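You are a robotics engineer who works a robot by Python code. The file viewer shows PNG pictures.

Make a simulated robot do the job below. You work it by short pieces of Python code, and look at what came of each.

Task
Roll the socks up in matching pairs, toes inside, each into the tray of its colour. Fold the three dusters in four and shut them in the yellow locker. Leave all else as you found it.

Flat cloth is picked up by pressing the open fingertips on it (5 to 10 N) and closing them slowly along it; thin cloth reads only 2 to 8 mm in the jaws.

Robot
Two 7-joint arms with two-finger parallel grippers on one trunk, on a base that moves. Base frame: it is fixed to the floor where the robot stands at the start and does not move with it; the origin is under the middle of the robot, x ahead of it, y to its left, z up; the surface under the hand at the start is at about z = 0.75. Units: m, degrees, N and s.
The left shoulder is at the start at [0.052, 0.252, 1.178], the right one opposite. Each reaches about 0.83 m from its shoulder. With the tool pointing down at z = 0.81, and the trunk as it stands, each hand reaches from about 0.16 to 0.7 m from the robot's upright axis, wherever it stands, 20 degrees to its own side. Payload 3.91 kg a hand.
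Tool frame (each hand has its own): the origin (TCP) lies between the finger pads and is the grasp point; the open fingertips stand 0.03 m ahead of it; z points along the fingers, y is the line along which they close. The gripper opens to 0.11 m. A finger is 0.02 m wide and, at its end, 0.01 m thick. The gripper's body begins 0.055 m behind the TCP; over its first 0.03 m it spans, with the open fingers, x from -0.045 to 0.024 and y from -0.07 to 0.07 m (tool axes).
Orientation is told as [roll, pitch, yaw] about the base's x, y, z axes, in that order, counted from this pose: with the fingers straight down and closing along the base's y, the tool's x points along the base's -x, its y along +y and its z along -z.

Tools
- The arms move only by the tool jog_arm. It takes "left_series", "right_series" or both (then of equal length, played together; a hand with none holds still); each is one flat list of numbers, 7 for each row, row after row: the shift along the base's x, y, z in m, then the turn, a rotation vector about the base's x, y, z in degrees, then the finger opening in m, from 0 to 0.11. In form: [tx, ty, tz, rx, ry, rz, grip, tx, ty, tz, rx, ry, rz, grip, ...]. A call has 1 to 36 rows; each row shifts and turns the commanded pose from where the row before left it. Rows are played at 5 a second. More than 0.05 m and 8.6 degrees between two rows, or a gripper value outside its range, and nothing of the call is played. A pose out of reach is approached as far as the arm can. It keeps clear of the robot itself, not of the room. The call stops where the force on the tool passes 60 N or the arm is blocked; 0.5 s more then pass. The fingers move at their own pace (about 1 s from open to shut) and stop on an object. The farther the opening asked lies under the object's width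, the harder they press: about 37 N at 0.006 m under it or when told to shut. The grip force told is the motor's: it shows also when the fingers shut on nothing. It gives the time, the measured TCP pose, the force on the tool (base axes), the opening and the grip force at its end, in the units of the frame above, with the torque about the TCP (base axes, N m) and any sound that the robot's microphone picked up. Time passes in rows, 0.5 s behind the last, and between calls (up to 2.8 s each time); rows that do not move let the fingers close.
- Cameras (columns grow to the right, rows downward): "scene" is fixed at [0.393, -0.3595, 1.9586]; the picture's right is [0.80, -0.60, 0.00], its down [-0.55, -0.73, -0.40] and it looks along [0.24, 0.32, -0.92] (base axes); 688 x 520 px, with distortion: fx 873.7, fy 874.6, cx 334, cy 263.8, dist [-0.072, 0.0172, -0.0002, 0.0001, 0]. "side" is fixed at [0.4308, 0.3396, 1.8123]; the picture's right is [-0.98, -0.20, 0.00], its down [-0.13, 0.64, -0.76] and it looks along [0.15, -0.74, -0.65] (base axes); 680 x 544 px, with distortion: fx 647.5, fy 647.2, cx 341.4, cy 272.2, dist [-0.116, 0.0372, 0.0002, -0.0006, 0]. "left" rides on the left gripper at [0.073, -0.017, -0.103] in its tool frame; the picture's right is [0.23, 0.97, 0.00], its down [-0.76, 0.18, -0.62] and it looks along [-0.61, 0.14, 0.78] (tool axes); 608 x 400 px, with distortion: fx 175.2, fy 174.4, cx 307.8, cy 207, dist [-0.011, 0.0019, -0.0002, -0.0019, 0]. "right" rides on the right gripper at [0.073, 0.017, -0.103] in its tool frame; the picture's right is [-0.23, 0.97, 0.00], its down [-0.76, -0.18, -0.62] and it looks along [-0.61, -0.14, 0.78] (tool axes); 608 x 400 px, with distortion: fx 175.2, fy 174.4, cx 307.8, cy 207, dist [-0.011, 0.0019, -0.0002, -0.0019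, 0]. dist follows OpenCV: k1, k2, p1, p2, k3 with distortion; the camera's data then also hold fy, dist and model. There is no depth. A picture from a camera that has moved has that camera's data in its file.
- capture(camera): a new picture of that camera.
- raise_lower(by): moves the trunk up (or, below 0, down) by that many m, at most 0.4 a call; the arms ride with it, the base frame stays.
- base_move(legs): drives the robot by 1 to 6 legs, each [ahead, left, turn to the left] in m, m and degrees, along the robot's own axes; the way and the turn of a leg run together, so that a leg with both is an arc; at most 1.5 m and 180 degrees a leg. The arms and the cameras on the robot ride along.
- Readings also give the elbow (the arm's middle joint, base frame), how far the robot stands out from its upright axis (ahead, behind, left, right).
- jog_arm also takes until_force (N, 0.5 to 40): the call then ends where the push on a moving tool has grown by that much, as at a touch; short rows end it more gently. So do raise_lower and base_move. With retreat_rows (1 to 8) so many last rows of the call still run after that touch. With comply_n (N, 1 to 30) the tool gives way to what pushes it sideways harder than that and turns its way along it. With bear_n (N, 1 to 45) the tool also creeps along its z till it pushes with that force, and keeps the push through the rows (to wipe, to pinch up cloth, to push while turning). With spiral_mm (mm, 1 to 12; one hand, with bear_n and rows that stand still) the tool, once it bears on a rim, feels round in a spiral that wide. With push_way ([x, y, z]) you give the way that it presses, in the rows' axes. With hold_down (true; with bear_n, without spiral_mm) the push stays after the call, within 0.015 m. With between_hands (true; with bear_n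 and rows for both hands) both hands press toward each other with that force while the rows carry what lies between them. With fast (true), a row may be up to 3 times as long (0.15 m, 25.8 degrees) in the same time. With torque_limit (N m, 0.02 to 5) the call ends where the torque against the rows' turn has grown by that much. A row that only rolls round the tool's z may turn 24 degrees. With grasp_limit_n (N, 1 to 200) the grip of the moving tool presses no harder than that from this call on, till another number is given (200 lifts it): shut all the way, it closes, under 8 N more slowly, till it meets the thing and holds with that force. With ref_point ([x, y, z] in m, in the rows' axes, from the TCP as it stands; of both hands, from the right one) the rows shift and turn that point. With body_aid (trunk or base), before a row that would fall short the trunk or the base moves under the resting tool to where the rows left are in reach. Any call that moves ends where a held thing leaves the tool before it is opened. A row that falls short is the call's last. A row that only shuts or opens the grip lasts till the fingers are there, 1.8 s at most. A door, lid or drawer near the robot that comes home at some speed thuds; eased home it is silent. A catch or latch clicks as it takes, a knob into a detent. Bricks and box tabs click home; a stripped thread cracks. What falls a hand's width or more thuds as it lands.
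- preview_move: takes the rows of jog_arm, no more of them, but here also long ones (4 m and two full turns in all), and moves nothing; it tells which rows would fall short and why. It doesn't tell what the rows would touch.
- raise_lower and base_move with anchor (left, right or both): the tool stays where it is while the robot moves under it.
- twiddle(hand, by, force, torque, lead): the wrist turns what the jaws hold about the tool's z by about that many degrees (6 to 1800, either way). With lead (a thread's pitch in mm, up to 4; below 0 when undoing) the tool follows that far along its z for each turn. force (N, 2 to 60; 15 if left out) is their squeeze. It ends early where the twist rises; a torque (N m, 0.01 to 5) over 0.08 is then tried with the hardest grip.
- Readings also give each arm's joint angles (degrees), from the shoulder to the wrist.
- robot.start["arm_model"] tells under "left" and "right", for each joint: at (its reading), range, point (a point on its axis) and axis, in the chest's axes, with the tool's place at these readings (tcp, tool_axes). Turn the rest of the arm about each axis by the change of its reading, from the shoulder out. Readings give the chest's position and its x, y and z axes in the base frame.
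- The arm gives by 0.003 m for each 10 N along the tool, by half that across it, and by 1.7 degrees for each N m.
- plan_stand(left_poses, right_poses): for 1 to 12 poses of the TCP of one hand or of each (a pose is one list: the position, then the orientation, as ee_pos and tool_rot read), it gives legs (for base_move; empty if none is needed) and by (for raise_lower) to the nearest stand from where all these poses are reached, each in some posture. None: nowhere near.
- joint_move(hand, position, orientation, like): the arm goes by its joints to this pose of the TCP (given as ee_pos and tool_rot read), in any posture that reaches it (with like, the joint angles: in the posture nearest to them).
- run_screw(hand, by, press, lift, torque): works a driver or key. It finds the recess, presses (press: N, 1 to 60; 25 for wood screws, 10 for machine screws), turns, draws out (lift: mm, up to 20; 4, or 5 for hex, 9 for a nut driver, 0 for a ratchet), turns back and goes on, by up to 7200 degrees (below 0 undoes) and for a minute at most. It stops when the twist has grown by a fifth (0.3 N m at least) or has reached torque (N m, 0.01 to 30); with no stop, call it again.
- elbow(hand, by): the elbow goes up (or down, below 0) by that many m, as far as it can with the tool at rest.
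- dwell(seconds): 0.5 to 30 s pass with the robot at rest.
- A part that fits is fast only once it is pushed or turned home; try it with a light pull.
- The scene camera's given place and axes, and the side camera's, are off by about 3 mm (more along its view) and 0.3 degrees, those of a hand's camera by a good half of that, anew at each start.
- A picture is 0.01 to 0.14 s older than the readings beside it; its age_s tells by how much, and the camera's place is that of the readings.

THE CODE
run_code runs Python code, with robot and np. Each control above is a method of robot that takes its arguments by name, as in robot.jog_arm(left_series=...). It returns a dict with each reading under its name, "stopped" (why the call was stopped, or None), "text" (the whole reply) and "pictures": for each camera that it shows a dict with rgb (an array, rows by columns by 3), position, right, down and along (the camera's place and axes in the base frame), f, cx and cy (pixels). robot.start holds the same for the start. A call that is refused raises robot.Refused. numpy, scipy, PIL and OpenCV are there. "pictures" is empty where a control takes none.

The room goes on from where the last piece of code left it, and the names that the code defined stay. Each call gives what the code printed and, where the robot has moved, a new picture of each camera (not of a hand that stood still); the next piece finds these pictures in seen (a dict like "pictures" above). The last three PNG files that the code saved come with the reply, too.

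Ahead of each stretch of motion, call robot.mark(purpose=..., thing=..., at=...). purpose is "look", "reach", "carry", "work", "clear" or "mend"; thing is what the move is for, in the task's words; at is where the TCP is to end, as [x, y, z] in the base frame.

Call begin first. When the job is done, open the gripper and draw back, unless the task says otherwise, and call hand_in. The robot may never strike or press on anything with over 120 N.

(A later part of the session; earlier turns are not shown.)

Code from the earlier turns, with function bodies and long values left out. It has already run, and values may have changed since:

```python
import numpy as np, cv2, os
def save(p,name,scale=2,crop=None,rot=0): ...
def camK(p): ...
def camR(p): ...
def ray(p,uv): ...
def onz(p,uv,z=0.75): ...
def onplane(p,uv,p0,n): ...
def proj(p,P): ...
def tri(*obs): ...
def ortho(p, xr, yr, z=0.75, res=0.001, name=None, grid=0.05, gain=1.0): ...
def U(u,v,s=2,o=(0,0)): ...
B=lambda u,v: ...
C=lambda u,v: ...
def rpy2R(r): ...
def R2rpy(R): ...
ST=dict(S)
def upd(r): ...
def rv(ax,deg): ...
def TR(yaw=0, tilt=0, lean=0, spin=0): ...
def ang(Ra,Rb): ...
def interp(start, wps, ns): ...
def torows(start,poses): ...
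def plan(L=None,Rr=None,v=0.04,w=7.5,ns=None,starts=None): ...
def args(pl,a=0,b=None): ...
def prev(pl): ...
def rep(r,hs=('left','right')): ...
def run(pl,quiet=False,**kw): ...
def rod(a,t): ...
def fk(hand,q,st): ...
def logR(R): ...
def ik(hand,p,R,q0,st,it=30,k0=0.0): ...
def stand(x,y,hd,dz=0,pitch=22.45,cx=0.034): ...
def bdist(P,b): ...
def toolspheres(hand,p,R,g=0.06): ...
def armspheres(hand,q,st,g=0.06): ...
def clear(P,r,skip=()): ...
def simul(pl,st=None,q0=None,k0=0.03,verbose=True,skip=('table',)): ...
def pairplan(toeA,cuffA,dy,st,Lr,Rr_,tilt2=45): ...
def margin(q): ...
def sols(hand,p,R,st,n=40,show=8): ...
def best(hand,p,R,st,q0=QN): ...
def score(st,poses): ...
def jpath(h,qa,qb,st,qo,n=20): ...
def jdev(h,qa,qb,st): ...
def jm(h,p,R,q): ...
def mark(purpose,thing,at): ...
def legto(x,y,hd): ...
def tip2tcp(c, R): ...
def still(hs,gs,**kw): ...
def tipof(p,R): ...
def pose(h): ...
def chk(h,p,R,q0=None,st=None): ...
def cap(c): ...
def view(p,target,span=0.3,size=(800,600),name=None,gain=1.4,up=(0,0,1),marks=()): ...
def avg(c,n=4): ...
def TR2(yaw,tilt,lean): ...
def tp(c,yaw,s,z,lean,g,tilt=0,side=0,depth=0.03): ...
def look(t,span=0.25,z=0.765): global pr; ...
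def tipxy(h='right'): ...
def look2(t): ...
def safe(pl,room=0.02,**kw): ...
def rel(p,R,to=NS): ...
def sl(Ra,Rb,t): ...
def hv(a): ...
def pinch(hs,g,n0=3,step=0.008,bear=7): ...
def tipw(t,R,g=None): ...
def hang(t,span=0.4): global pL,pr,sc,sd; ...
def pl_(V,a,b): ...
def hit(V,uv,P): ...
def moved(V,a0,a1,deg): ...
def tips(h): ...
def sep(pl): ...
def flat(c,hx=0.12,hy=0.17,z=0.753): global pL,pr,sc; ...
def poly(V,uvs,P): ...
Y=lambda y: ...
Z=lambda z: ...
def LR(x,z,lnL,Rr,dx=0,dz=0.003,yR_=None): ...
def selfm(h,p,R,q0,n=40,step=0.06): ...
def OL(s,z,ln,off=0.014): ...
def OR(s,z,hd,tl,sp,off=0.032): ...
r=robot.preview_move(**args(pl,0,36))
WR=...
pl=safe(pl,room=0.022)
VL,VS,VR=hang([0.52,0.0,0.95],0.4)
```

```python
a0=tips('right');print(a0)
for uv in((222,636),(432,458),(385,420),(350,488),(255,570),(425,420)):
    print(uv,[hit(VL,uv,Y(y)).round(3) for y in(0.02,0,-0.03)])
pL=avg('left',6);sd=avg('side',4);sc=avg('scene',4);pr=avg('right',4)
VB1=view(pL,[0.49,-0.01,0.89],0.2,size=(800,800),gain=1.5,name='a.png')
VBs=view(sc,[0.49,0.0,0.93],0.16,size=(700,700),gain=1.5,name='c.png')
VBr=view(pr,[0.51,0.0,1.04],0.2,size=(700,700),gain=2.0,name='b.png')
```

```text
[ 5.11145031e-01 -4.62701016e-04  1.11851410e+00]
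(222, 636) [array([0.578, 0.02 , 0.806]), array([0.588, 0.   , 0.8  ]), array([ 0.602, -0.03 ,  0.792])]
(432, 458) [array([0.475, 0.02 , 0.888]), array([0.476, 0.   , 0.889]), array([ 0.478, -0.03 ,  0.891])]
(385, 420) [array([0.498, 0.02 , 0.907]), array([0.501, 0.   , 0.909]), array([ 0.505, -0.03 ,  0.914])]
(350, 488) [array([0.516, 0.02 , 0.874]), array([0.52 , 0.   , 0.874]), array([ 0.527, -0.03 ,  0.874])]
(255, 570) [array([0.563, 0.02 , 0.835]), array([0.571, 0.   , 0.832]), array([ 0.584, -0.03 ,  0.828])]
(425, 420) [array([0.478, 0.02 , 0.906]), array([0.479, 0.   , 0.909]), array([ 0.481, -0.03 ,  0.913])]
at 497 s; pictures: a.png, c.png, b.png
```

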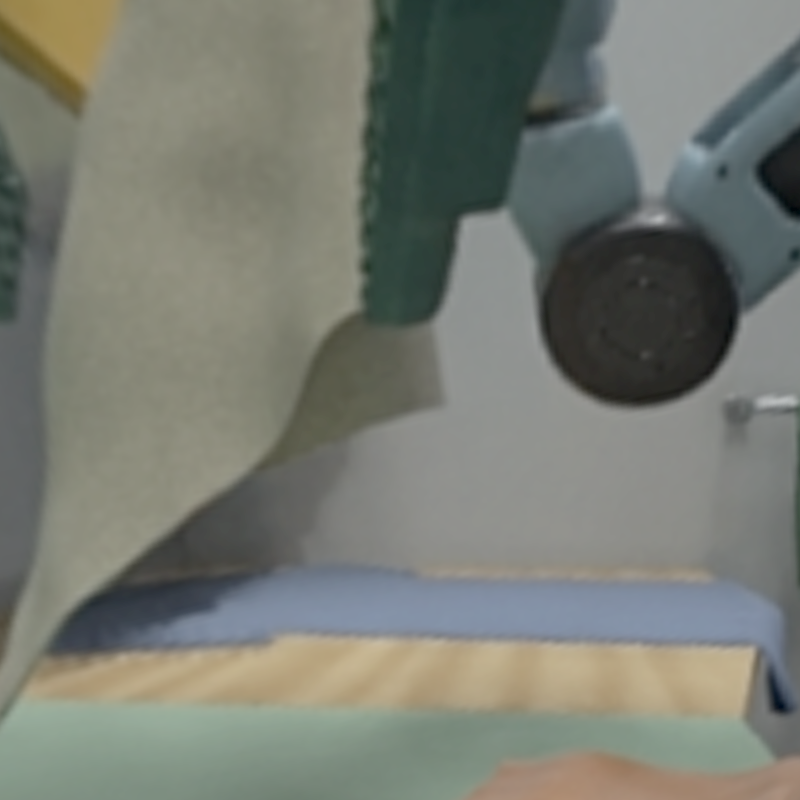

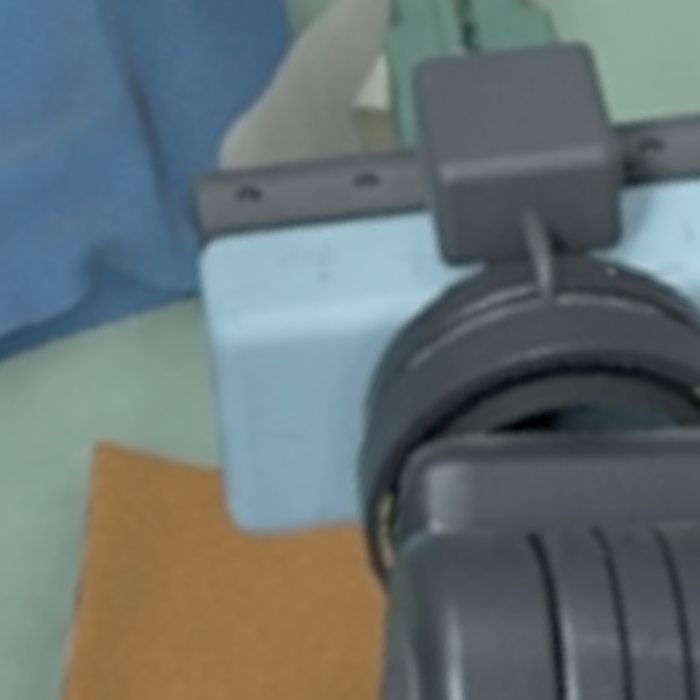

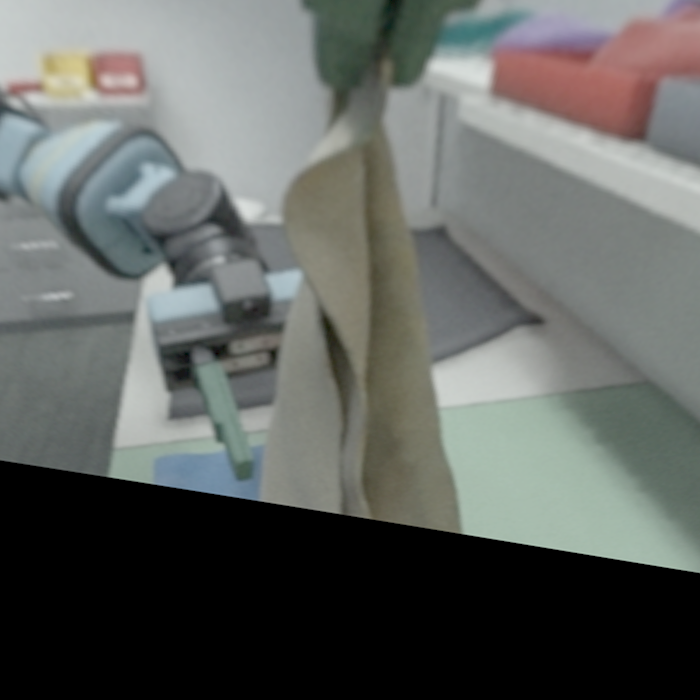

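```python
qr=np.array(ST['right_joint angles'])
for a1 in([0.55,0.0,1.118],[0.56,0.04,1.118],[0.58,0.06,1.118]):
    for hd in(30,15,0):
        w=tipw(a1,TR(hd,58),0);print(hd,end=' ');chk('right',w[0],w[1],qr)
ql=np.array(ST['left_joint angles'])
for hd in(-50,-65,-80):
    w=tipw([0.53,0.085,0.905],TR(hd,88),0);print(hd,end=' ');chk('left',w[0],w[1],ql)
print(ST['robot x, y, heading'],{k:ST[k] for k in ST if 'stands' in k or 'chest' in k})
```

```text
30 right [ 0.528 -0.013  1.134] [  86.   26.  -51.  142.   37. -100.   56.] m 2 e 0.0 el [ 0.45 -0.34  1.06] (0.072, 'rshelf')
15 right [ 0.525 -0.007  1.134] [ 110.   25.  -75.  141.   40. -105.   87.] m 3 e 0.0 el [ 0.47 -0.33  1.17] (0.035, 'rshelf')
0 right [0.525 0.    1.134] [  51.  -22.  -41.  135.  -43. -114.    7.] m 1 e 0.0425 el [ 0.33 -0.07  0.93] (0.08, 'handle')
30 right [0.538 0.027 1.134] [  86.   18.  -54.  137.   32. -102.   55.] m 7 e 0.0 el [ 0.46 -0.29  1.05] (0.07, 'rshelf')
15 right [0.535 0.033 1.134] [ 106.   17.  -73.  134.   36. -108.   83.] m 7 e 0.0 el [ 0.49 -0.29  1.15] (0.036, 'rshelf')
0 right [0.535 0.04  1.134] [  54.  -22.  -44.  128.  -41. -114.   15.] m 1 e 0.0392 el [ 0.34 -0.07  0.94] (0.101, 'handle')
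30 right [0.558 0.047 1.134] [  84.   13.  -53.  131.   29. -101.   50.] m 13 e 0.0 el [ 0.46 -0.27  1.04] (0.084, 'rshelf')
15 right [0.555 0.053 1.134] [  94.   10.  -64.  128.   25. -111.   69.] m 4 e 0.0 el [ 0.48 -0.25  1.09] (0.065, 'rshelf')
0 right [0.555 0.06  1.134] [  58.  -22.  -44.  122.  -36. -114.   21.] m 1 e 0.025 el [ 0.36 -0.07  0.95] (0.108, 'locker')
-50 left [0.511 0.108 0.906] [ 47.  51. -72. 124. 115.  21. -74.] m 20 e 0.0 el [0.27 0.53 0.98] (0.172, 'shelf')
-65 left [0.517 0.112 0.906] [ 25.  38. -34. 117. 105. -24. -72.] m 27 e 0.0 el [0.2  0.48 0.91] (0.147, 'shelf')
-80 left [0.525 0.115 0.906] [ 31.  35. -31. 108. 116. -45. -80.] m 36 e 0.0 el [0.23 0.47 0.91] (0.124, 'shelf')
[0.1088, 0.0356, -0.3] {'stands out': [0.45, 0.28, 0.59, 0.41], 'chest position': [0.1428, 0.0361, 1.1873], 'chest axes': [[0.9256, -0.0001, -0.3786], [0.0001, 1.0, 0.0001], [0.3786, -0.0001, 0.9256]]}
at 497 s; pictures: none, as the robot has not moved
```

```python
a1=np.array([0.56,0.035,1.118]);dg=-60
WR=[tipw((a0+a1)/2,TR(82+dg/2,58),0),tipw(a1,TR(82+dg,58),0)]
WL=[tipw([0.497,0.122,0.903],TR(-71,80),0.04),tipw([0.492,0.118,0.905],TR(-62,88),0.036)]
pl=safe(plan(L=WL,Rr=WR,ns=[5,6]));simul(pl)
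r=robot.preview_move(**args(pl,0,36));print(r['text'][:300]);assert 'every row' in r['text']
VB1m=moved(VB1,a0,a1,dg)
mark('reach','beige duster, second corner',WL[-1][0])
run(pl)
for i in range(8): cap('scene')
VL,VS,VR=hang([0.535,0.045,0.91],0.22)
```

```text
{'left err': (np.float64(0.0), 10), 'left room': (0.137, 'shelf', 0), 'left table': (0.067, 10), 'right err': (np.float64(0.0), 10), 'right room': (0.048, 'handle', 0), 'right table': (0.156, 0), 'arms': (0.231, 10)}
4 left [ 30.  54. -40. 123. 113. -23. -71.] el [0.21 0.55 0.97]
4 right [ 72.  22. -34. 140.  52. -92.  27.] el [ 0.42 -0.33  1.  ]
10 left [ 14.  43. -28. 125. 111. -20. -79.] el [0.15 0.51 0.93]
10 right [  88.   15.  -57.  136.   27. -110.   61.] el [ 0.47 -0.28  1.06]
{'left err': (np.float64(0.0), 10), 'left room': (0.137, 'shelf', 0), 'left table': (0.067, 10), 'right err': (np.float64(0.0), 10), 'right room': (0.048, 'handle', 0), 'right table': (0.156, 0), 'arms': (0.231, 10)}
every row is in reach
t 499.6 stopped: None
  left [0.4771 0.144  0.9059] [-4.5, -88.1, -57.5] F [-1.8, -2.9, -0.2] gap 0.0375 0.0 q [17.8, 48.4, -34.7, 124.6, 123.0, -14.6, -88.6] el [0.1678, 0.5259, 0.945]
  right [0.5373 0.0256 1.1331] [-0.3, -58.0, 22.4] F [1.7, -0.1, 1.0] gap 0.002 37.3 q [76.1, 5.9, -47.8, 136.3, 16.2, -115.3, 45.0] el [0.4422, -0.2279, 0.999]
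  >> left joints allow a turn about the tool's z of: [100.0, -290.0]
  >> right joints allow a turn about the tool's z of: [130.0, -300.0]
  wall 9.3
at 500 s; pictures: scene, right, left, side, a.png, c.png, b.png
```

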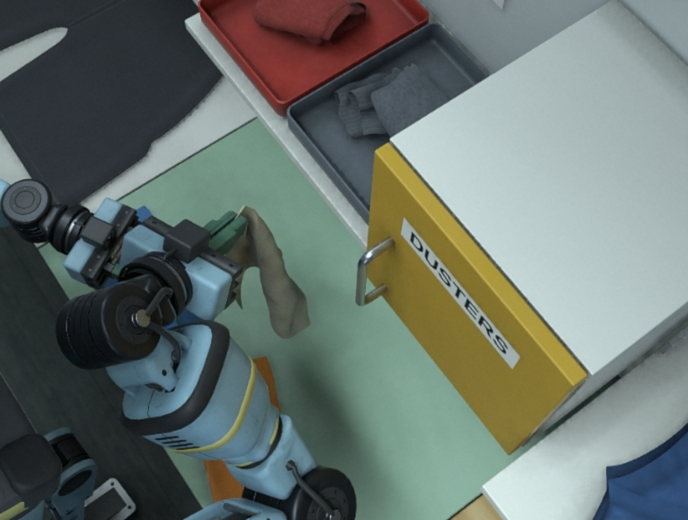

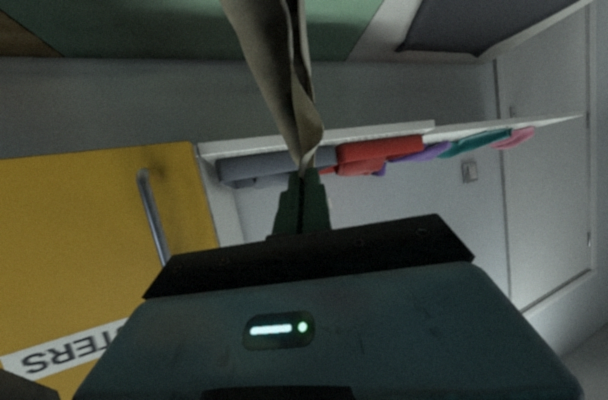

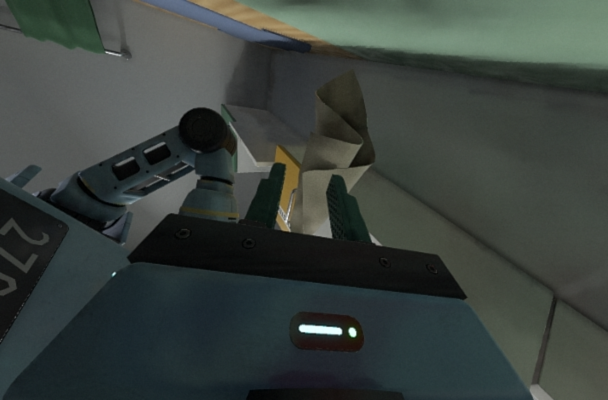

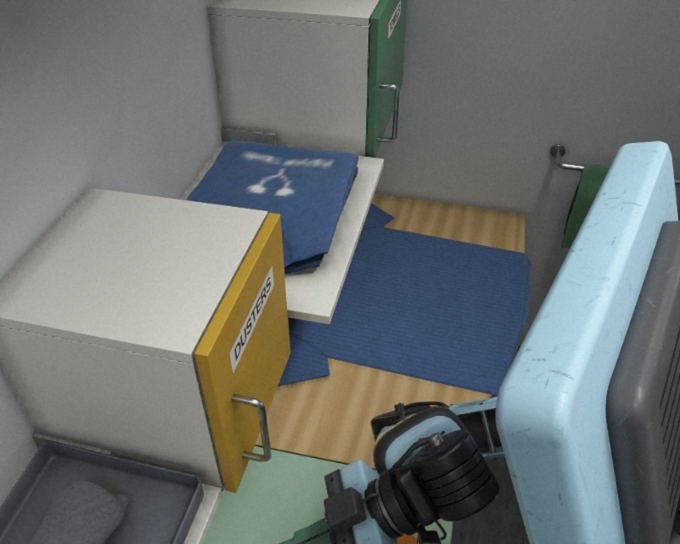

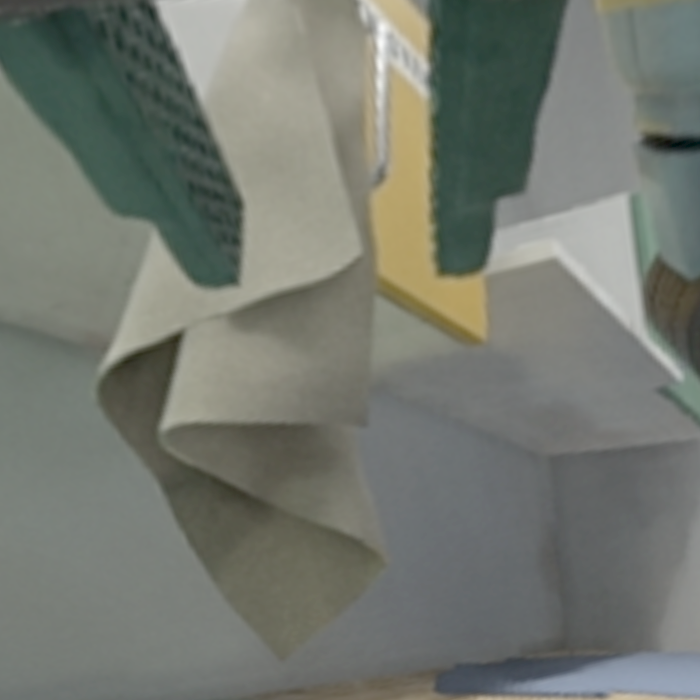

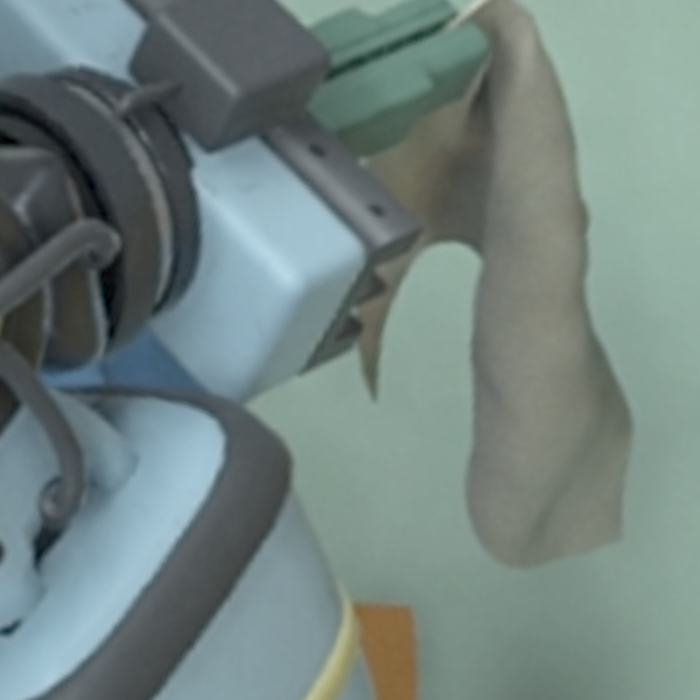

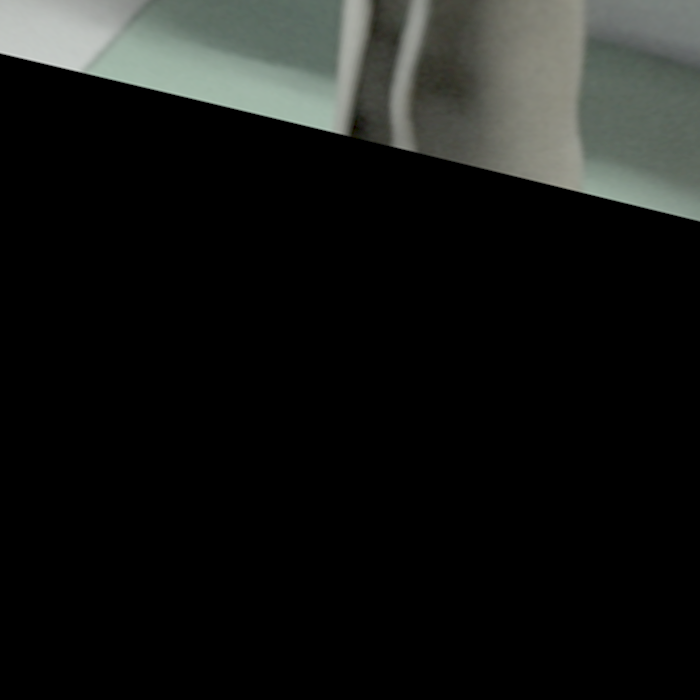

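```python
print('B',tri((VB1m,(442,404)),(VL,(367,425))),tri((VS,(375,400)),(VL,(367,425))),tri((VB1m,(442,404)),(VL,(367,425)),(VS,(375,400))))
print('A',tri((VS,(375,400)),(VL,(360,257))))
for y in(0.08,0.06,0.04,0.02):
    P=hit(VL,(360,257),Y(y));print(y,P.round(3),proj(VB1m,P).round(),proj(VS,P).round(),np.linalg.norm(P-a1).round(3))
print('tip',tri((VS,(620,540)),(VL,(284,660))))
print(VL['position'],tips('left'))
```

```text
B (array([0.5257, 0.0502, 0.8866]), [0.0026, 0.0026]) (array([0.5383, 0.033 , 0.8891]), [0.0016, 0.0016]) (array([0.5328, 0.0431, 0.8867]), [0.0106, 0.0023, 0.0106])
A (array([0.5381, 0.0187, 0.9496]), [0.009, 0.009])
0.08 [0.508 0.08  0.921] [572. 279.] [233. 265.] 0.208
0.06 [0.521 0.06  0.933] [480. 237.] [292. 294.] 0.191
0.04 [0.534 0.04  0.944] [389. 196.] [353. 323.] 0.176
0.02 [0.547 0.02  0.955] [299. 155.] [416. 353.] 0.164
tip (array([ 0.6087, -0.0146,  0.8135]), [0.0026, 0.0026])
[0.412  0.2291 0.8372] [0.49117531 0.11752544 0.90490841]
at 500 s; pictures: none, as the robot has not moved
```

```python
pr=avg('right',8);sc=avg('scene',5);pL=avg('left',6)
Vr8=view(pr,a1+[0,0,-0.045],0.13,size=(800,800),gain=2.4,name='b.png')
Vs8=view(sc,a1+[0,0,-0.03],0.12,size=(700,700),gain=1.8,name='c.png')
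VB2=view(pL,[0.53,0.045,0.93],0.16,size=(800,900),gain=1.5,name='a.png')
```

```text
at 503 s; pictures: b.png, c.png, a.png
```

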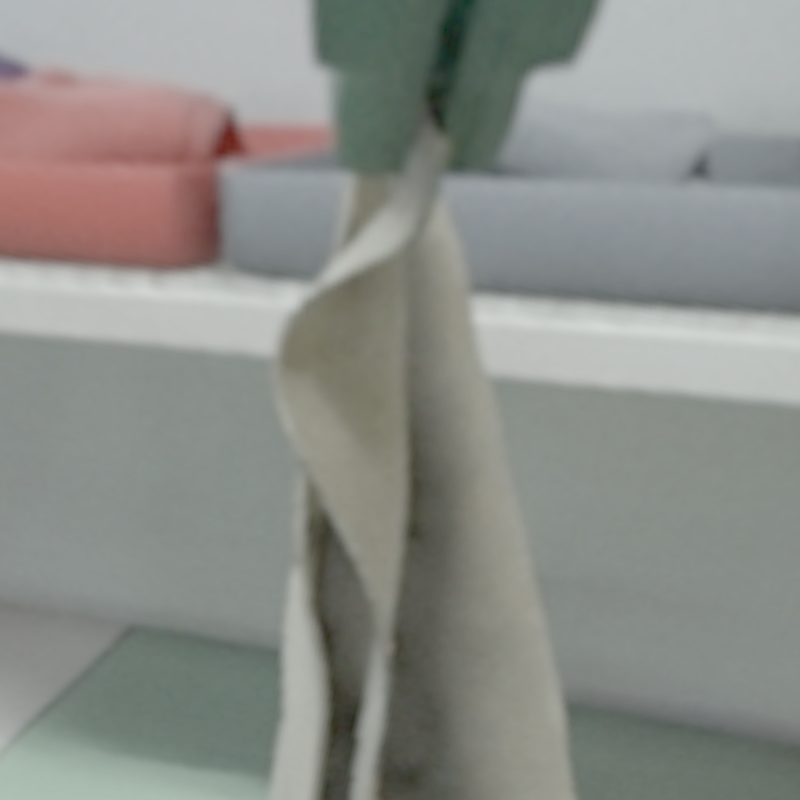

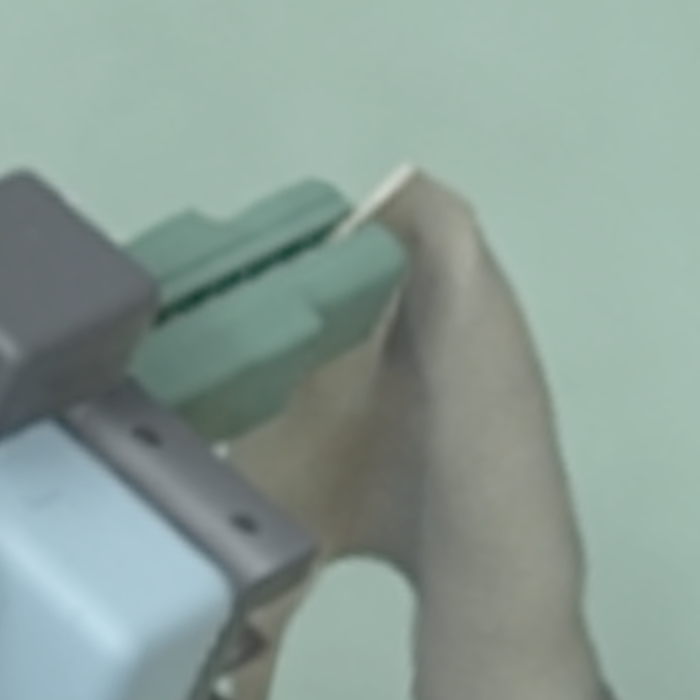

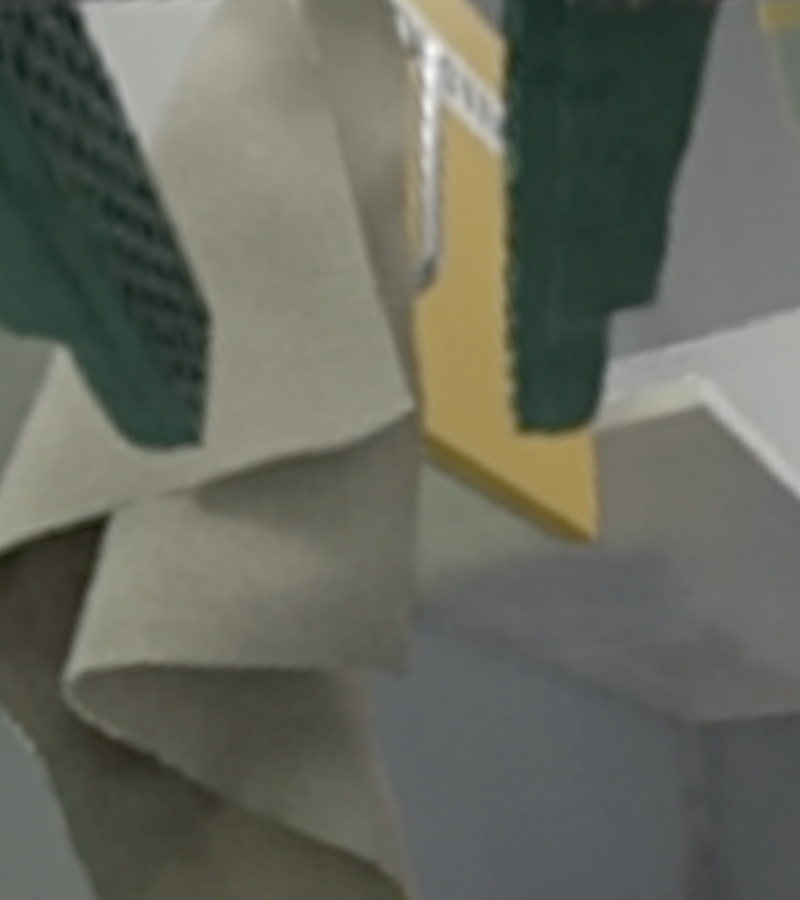

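```python
qr=np.array(ST['right_joint angles'])
for (hd,tl) in((-10,20),(10,20),(30,20),(-30,15),(0,30)):
  for a2 in([0.53,0.0,1.10],):
    WR=[tipw((a1+a2)/2,TR((22+hd)/2,(58+tl)/2,0,(-73-hd)/2),0),tipw(a2,TR(hd,tl,0,-73-hd),0)]
    pl=plan(Rr=WR,w=8);print(hd,tl,pl['ns']);simul(pl)
    r=robot.preview_move(**args(pl,0,36));print(r['text'][:300])
```

```text
-10 20 [6, 7]
5 right [ 112.   16.  -70.  126.   61. -112.  123.] el [ 0.49 -0.28  1.19]
12 right [ 125.   18.  -80.  115.   88. -104.  169.] el [ 0.48 -0.29  1.26]
{'right err': (np.float64(0.013), 0), 'right room': (0.038, 'rshelf', 4), 'right table': (0.242, 0), 'arms': (0.226, 0)}
every row is in reach
10 20 [7, 7]
6 right [ 105.   18.  -63.  128.   58. -111.  120.] el [ 0.49 -0.29  1.15]
13 right [ 118.   21.  -72.  118.   84. -104.  168.] el [ 0.48 -0.31  1.22]
{'right err': (np.float64(0.011), 0), 'right room': (0.033, 'rshelf', 7), 'right table': (0.23, 0), 'arms': (0.228, 0)}
every row is in reach
30 20 [7, 7]
6 right [  98.   19.  -56.  130.   57. -110.  116.] el [ 0.48 -0.3   1.12]
13 right [ 111.   23.  -65.  120.   83. -104.  166.] el [ 0.48 -0.32  1.19]
{'right err': (np.float64(0.009), 0), 'right room': (0.032, 'rshelf', 9), 'right table': (0.224, 0), 'arms': (0.23, 0)}
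every row is in reach
-30 15 [7, 7]
6 right [ 120.   14.  -76.  121.   69. -111.  125.] el [ 0.49 -0.27  1.23]
13 right [ 131.   16.  -86.  108.   97. -101.  165.] el [ 0.47 -0.28  1.29]
{'right err': (np.float64(0.013), 0), 'right room': (0.04, 'rshelf', 2), 'right table': (0.247, 0), 'arms': (0.223, 2)}
every row is in reach
0 30 [6, 6]
5 right [ 107.   17.  -67.  131.   53. -113.  122.] el [ 0.49 -0.29  1.16]
11 right [ 115.   17.  -71.  124.   73. -112.  171.] el [ 0.49 -0.29  1.2 ]
{'right err': (np.float64(0.013), 0), 'right room': (0.035, 'rshelf', 6), 'right table': (0.23, 0), 'arms': (0.225, 1)}
every row is in reach
at 503 s; pictures: scene, side
```

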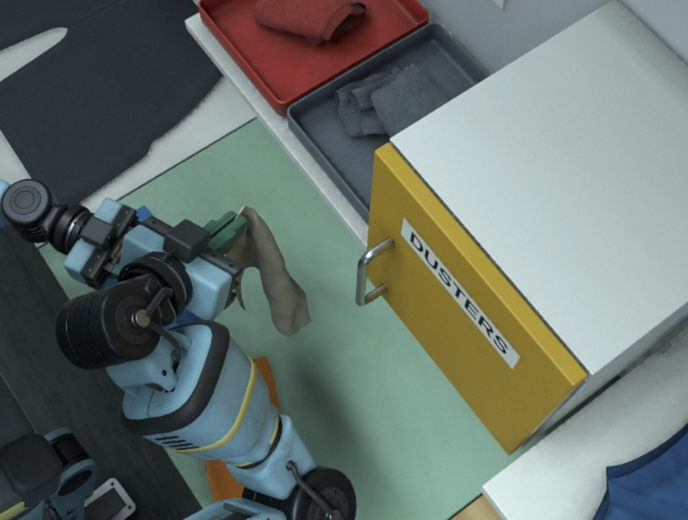

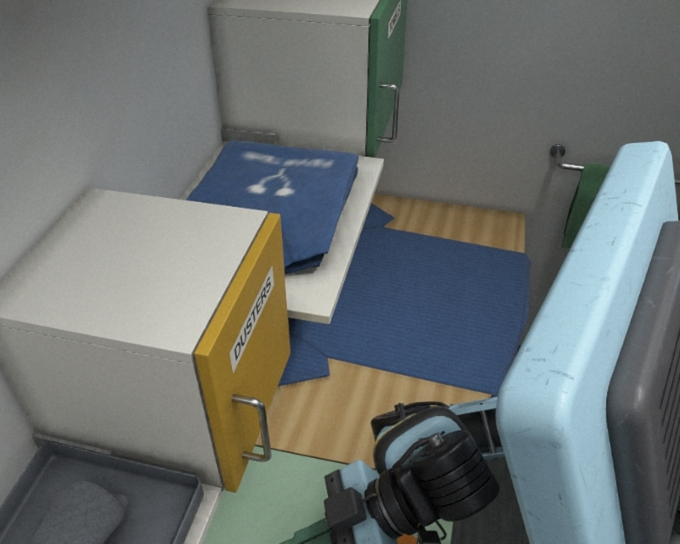

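```python
hd,tl,eq=10,24,-66
a2=np.array([0.53,0.0,1.10])
WR=[tipw((a1+a2)/2,TR((22+hd)/2,(58+tl)/2-2,0,(eq-hd)/2),0),tipw(a2,TR(hd,tl,0,eq-hd),0)]
pl=plan(Rr=WR,w=8);simul(pl)
mark('work','beige duster, second corner',WR[-1][0])
run(pl)
for i in range(10): cap('scene')
VL,VS,VR=hang([0.525,0.03,0.91],0.22)
```

```text
5 right [ 105.   17.  -63.  128.   58. -112.  116.] el [ 0.49 -0.29  1.15]
11 right [ 116.   21.  -70.  122.   79. -106.  162.] el [ 0.48 -0.31  1.21]
{'right err': (np.float64(0.011), 0), 'right room': (0.033, 'rshelf', 7), 'right table': (0.234, 0), 'arms': (0.229, 0)}
t 505.6 stopped: None
  right [ 0.5179 -0.0026  1.1283] [23.4, -5.8, -67.2] F [0.7, -0.3, 0.3] gap 0.002 36.9 q [111.6, 19.2, -66.0, 121.5, 76.8, -110.6, 161.3] el [0.4849, -0.2991, 1.1889]
  >> right joints allow a turn about the tool's z of: [10.0, -330.0]
  wall 11.1
at 506 s; pictures: scene, right, side, a.png, c.png, b.png
```

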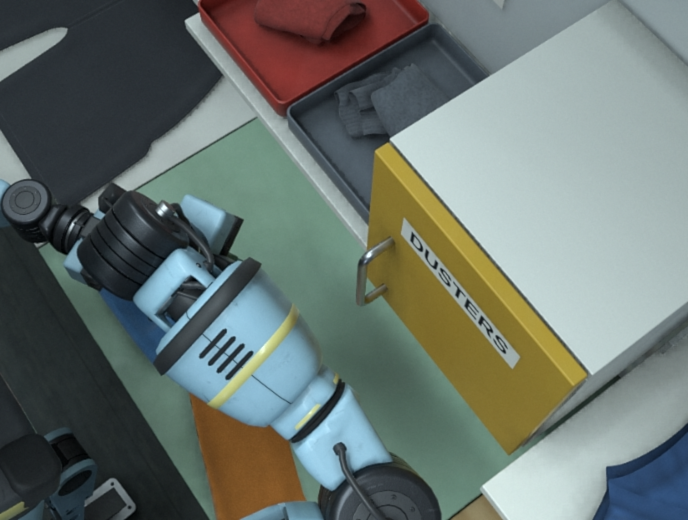

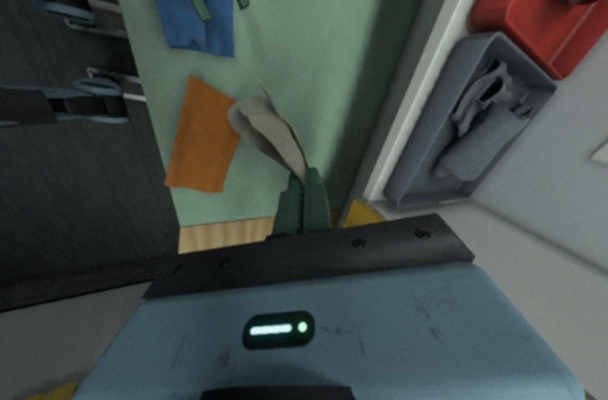

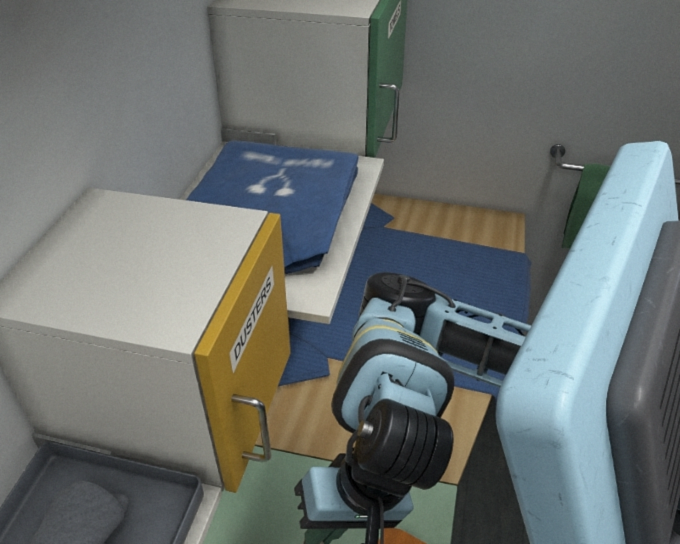

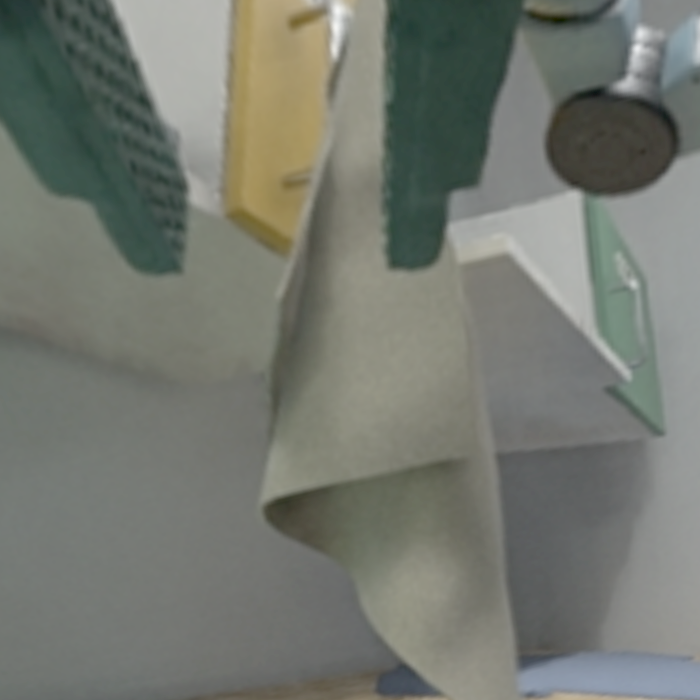

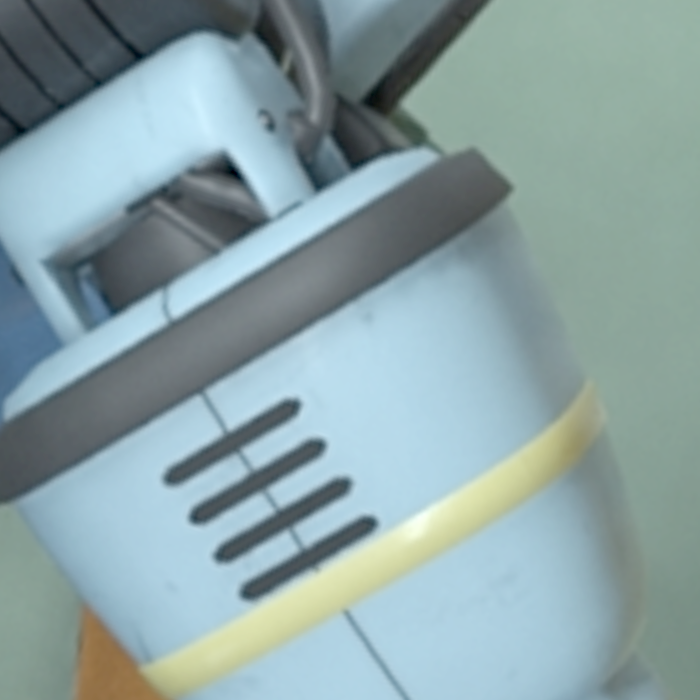

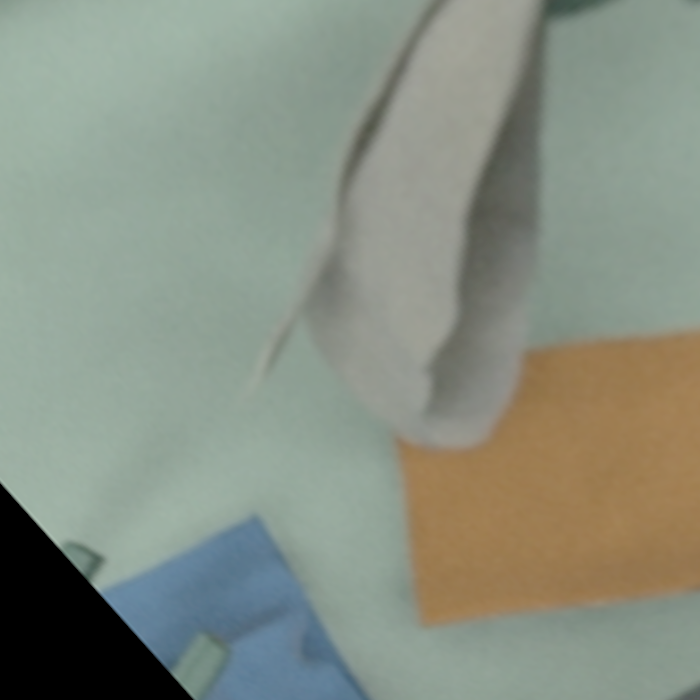

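```python
pL=avg('left',6);pr=avg('right',6)
cA,e=tri((VL,(280,297)),(VR,(255,385)));print(cA,e,np.linalg.norm(cA-tips('right')))
V12=view(pL,cA,0.10,size=(800,800),gain=1.4,name='a.png',marks=[cA])
ortho(pr,(cA[0]-0.07,cA[0]+0.07),(cA[1]-0.08,cA[1]+0.08),z=cA[2],res=0.0002,grid=0.02,gain=1.5,name='b.png')
print(tips('left'),pose('left'))
```

```text
[0.5285 0.0621 0.9173] [0.001, 0.001] 0.19400749615596333
[0.49102929 0.11750107 0.90530731] (array([0.477 , 0.144 , 0.9063]), array([[-0.01732353,  0.88374759,  0.46764312],
       [ 0.02826944,  0.46795925, -0.88329779],
       [-0.99945022, -0.00208183, -0.03308975]]))
at 509 s; pictures: a.png, b.png
```

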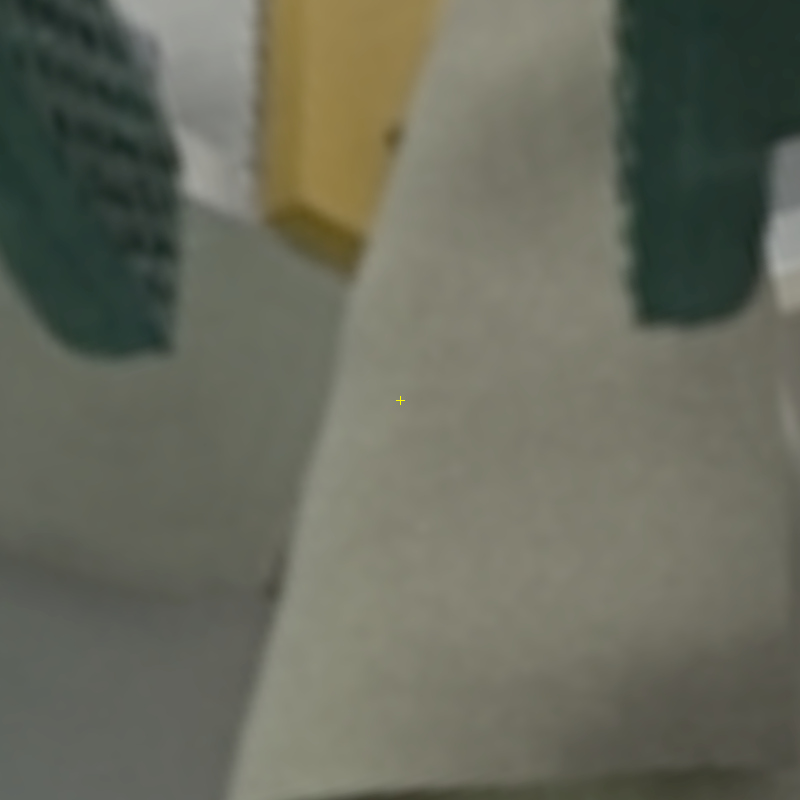

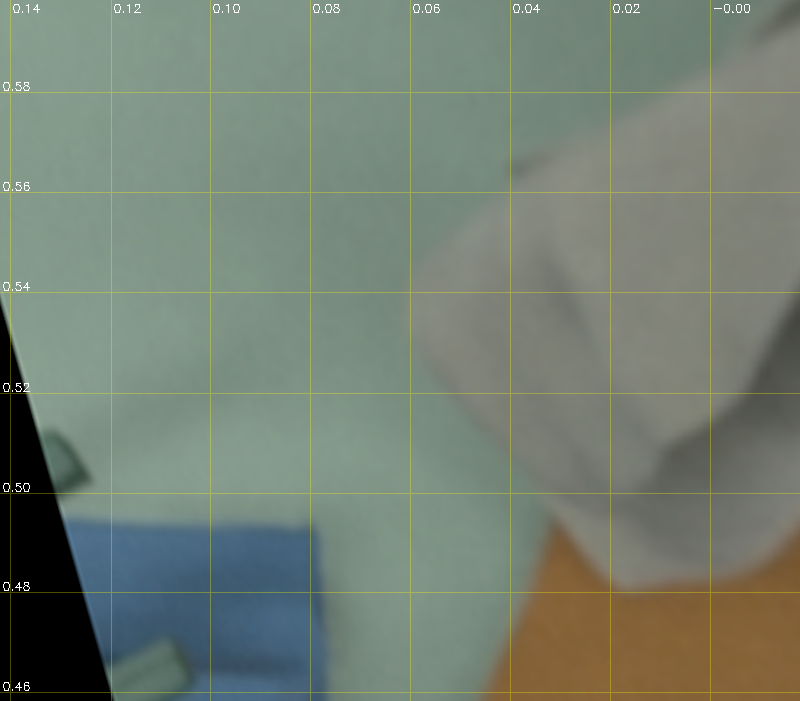

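```python
VL,VS,VR=hang([0.53,0.02,0.91],0.22)
ortho(pr,(0.44,0.64),(-0.10,0.14),z=0.91,res=0.0003,grid=0.02,gain=1.5,name='c.png');
```

```text
at 511 s; pictures: a.png, b.png, c.png
```

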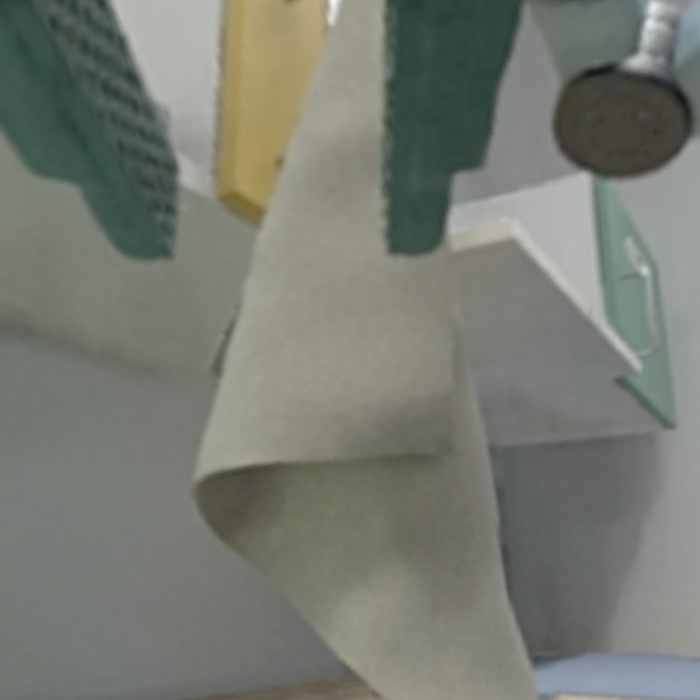

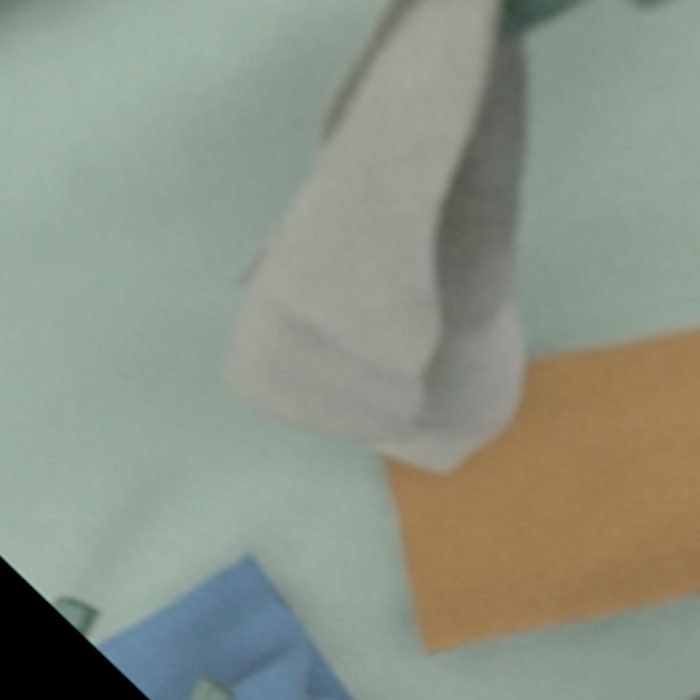

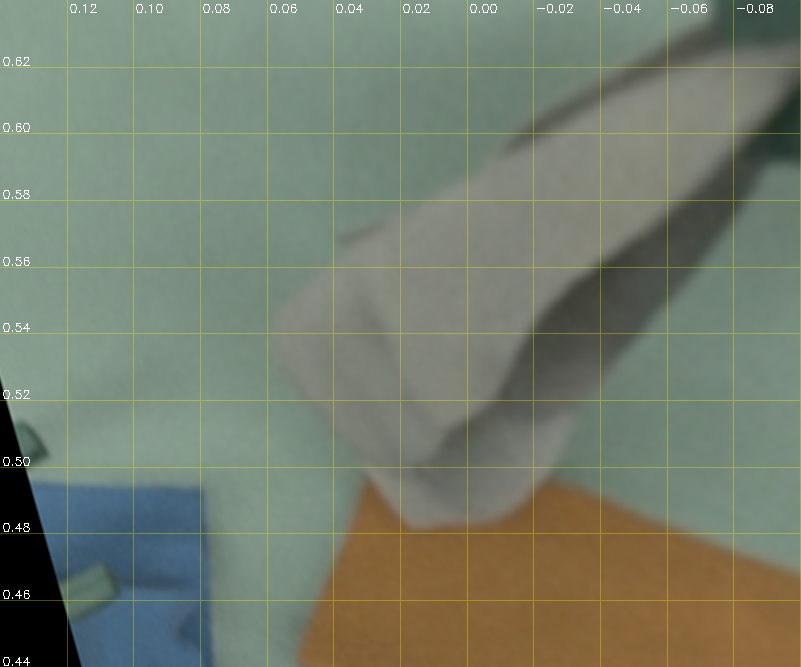

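```python
cA,e=tri((VL,(210,372)),(VR,(238,283)));print('A',cA,e,np.linalg.norm(cA-tips('right')))
print('fold',tri((VL,(197,485)),(VR,(232,385))))
for uv in((410,430),(380,445),(420,400)):
    print('B',uv,tri((VL,(450,452)),(VR,uv)))
pL=avg('left',8);pr=avg('right',8);sd=avg('side',4)
V12=view(pL,cA,0.10,size=(700,700),gain=1.4,name='a.png')
V13=view(pr,cA,0.10,size=(700,700),gain=1.2,name='b.png')
V14=view(pr,[0.53,0,1.08],0.08,size=(700,700),gain=1.4,name='c.png')
```

```text
A [0.5705 0.0377 0.9039] [0.0005, 0.0005] 0.20474015663444226
fold (array([0.5539, 0.0575, 0.8647]), [0.0025, 0.0025])
B (410, 430) (array([0.5015, 0.0131, 0.8764]), [0.001, 0.001])
B (380, 445) (array([0.5004, 0.0233, 0.875 ]), [0.0038, 0.0038])
B (420, 400) (array([0.5067, 0.0041, 0.8783]), [0.0025, 0.0025])
at 511 s; pictures: a.png, b.png, c.png
```

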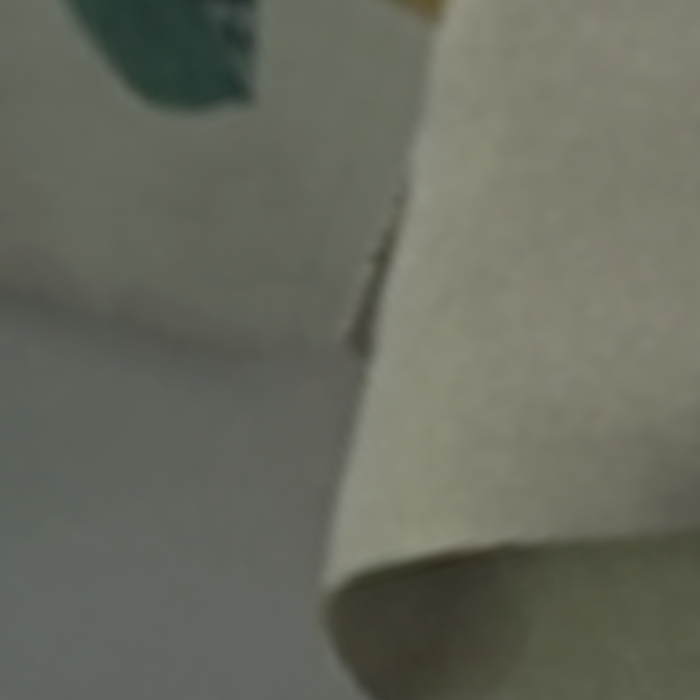

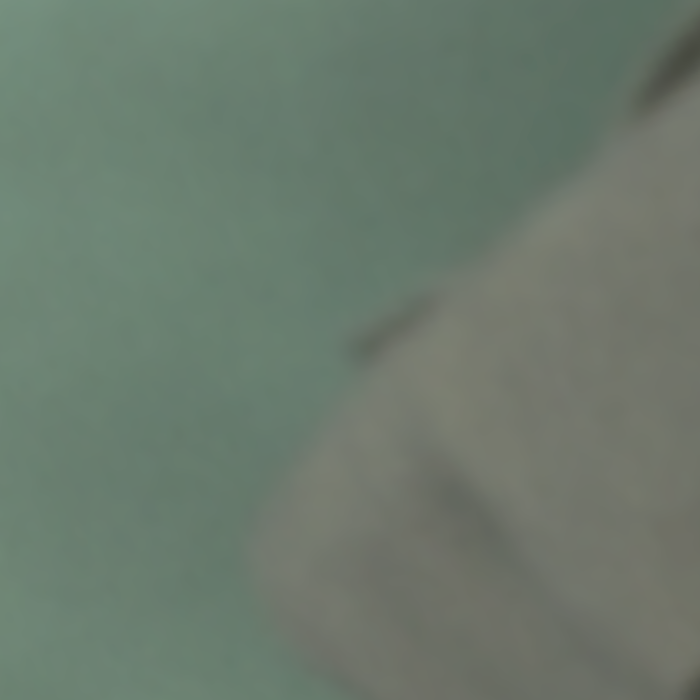

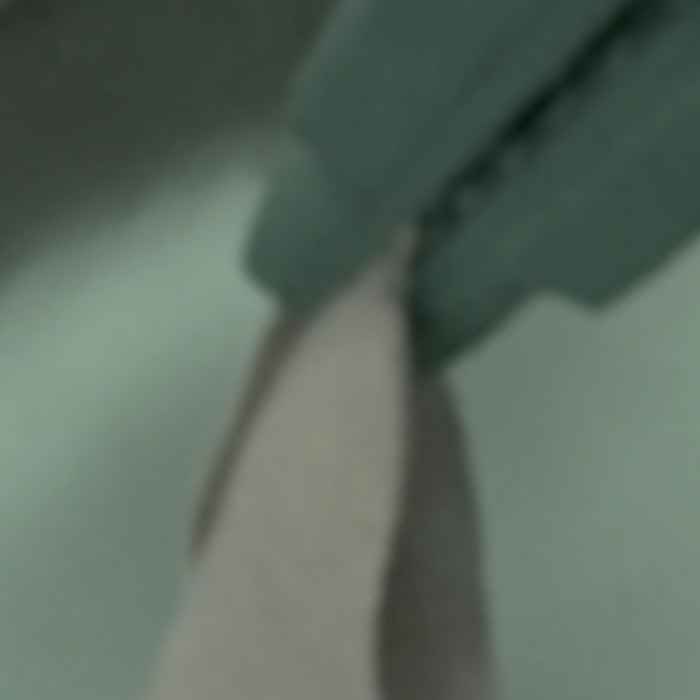

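```python
RG=TR(-104,88)
g1=cA+[0,0,0.015]
WL=[tipw([0.545,0.115,0.912],TR(-83,88),0.03),tipw(g1-0.05*RG[:,2],RG,0.024)]
pl=safe(plan(L=WL,ns=[3,4]));simul(pl)
mark('reach','beige duster, second corner',WL[-1][0])
run(pl)
pL=avg('left',6);pr=avg('right',4)
V15=view(pL,cA,0.12,size=(800,800),gain=1.6,name='a.png',marks=[cA])
V16=view(pr,cA,0.16,size=(700,700),gain=1.2,name='b.png')
```

```text
{'left err': (np.float64(0.0), 6), 'left room': (0.049, 'lshelf', 6), 'left table': (0.069, 0), 'arms': (0.224, 6)}
2 left [ 37.  40. -33. 103. 126. -49. -85.] el [0.25 0.49 0.93]
6 left [ 55.  25. -36.  77. 125. -79. -86.] el [0.35 0.41 0.93]
{'left err': (np.float64(0.0), 6), 'left room': (0.049, 'lshelf', 6), 'left table': (0.069, 0), 'arms': (0.224, 6)}
t 512.6 stopped: None
  left [0.5901 0.1157 0.9221] [4.4, -88.1, -108.3] F [-1.2, 0.6, -0.6] gap 0.0255 0.1 q [58.7, 29.0, -44.2, 77.4, 132.1, -74.7, -89.8] el [0.3577, 0.4321, 0.9511]
  >> left joints allow a turn about the tool's z of: [90.0, -280.0]
  wall 5.2
at 513 s; pictures: scene, left, side, a.png, b.png
```

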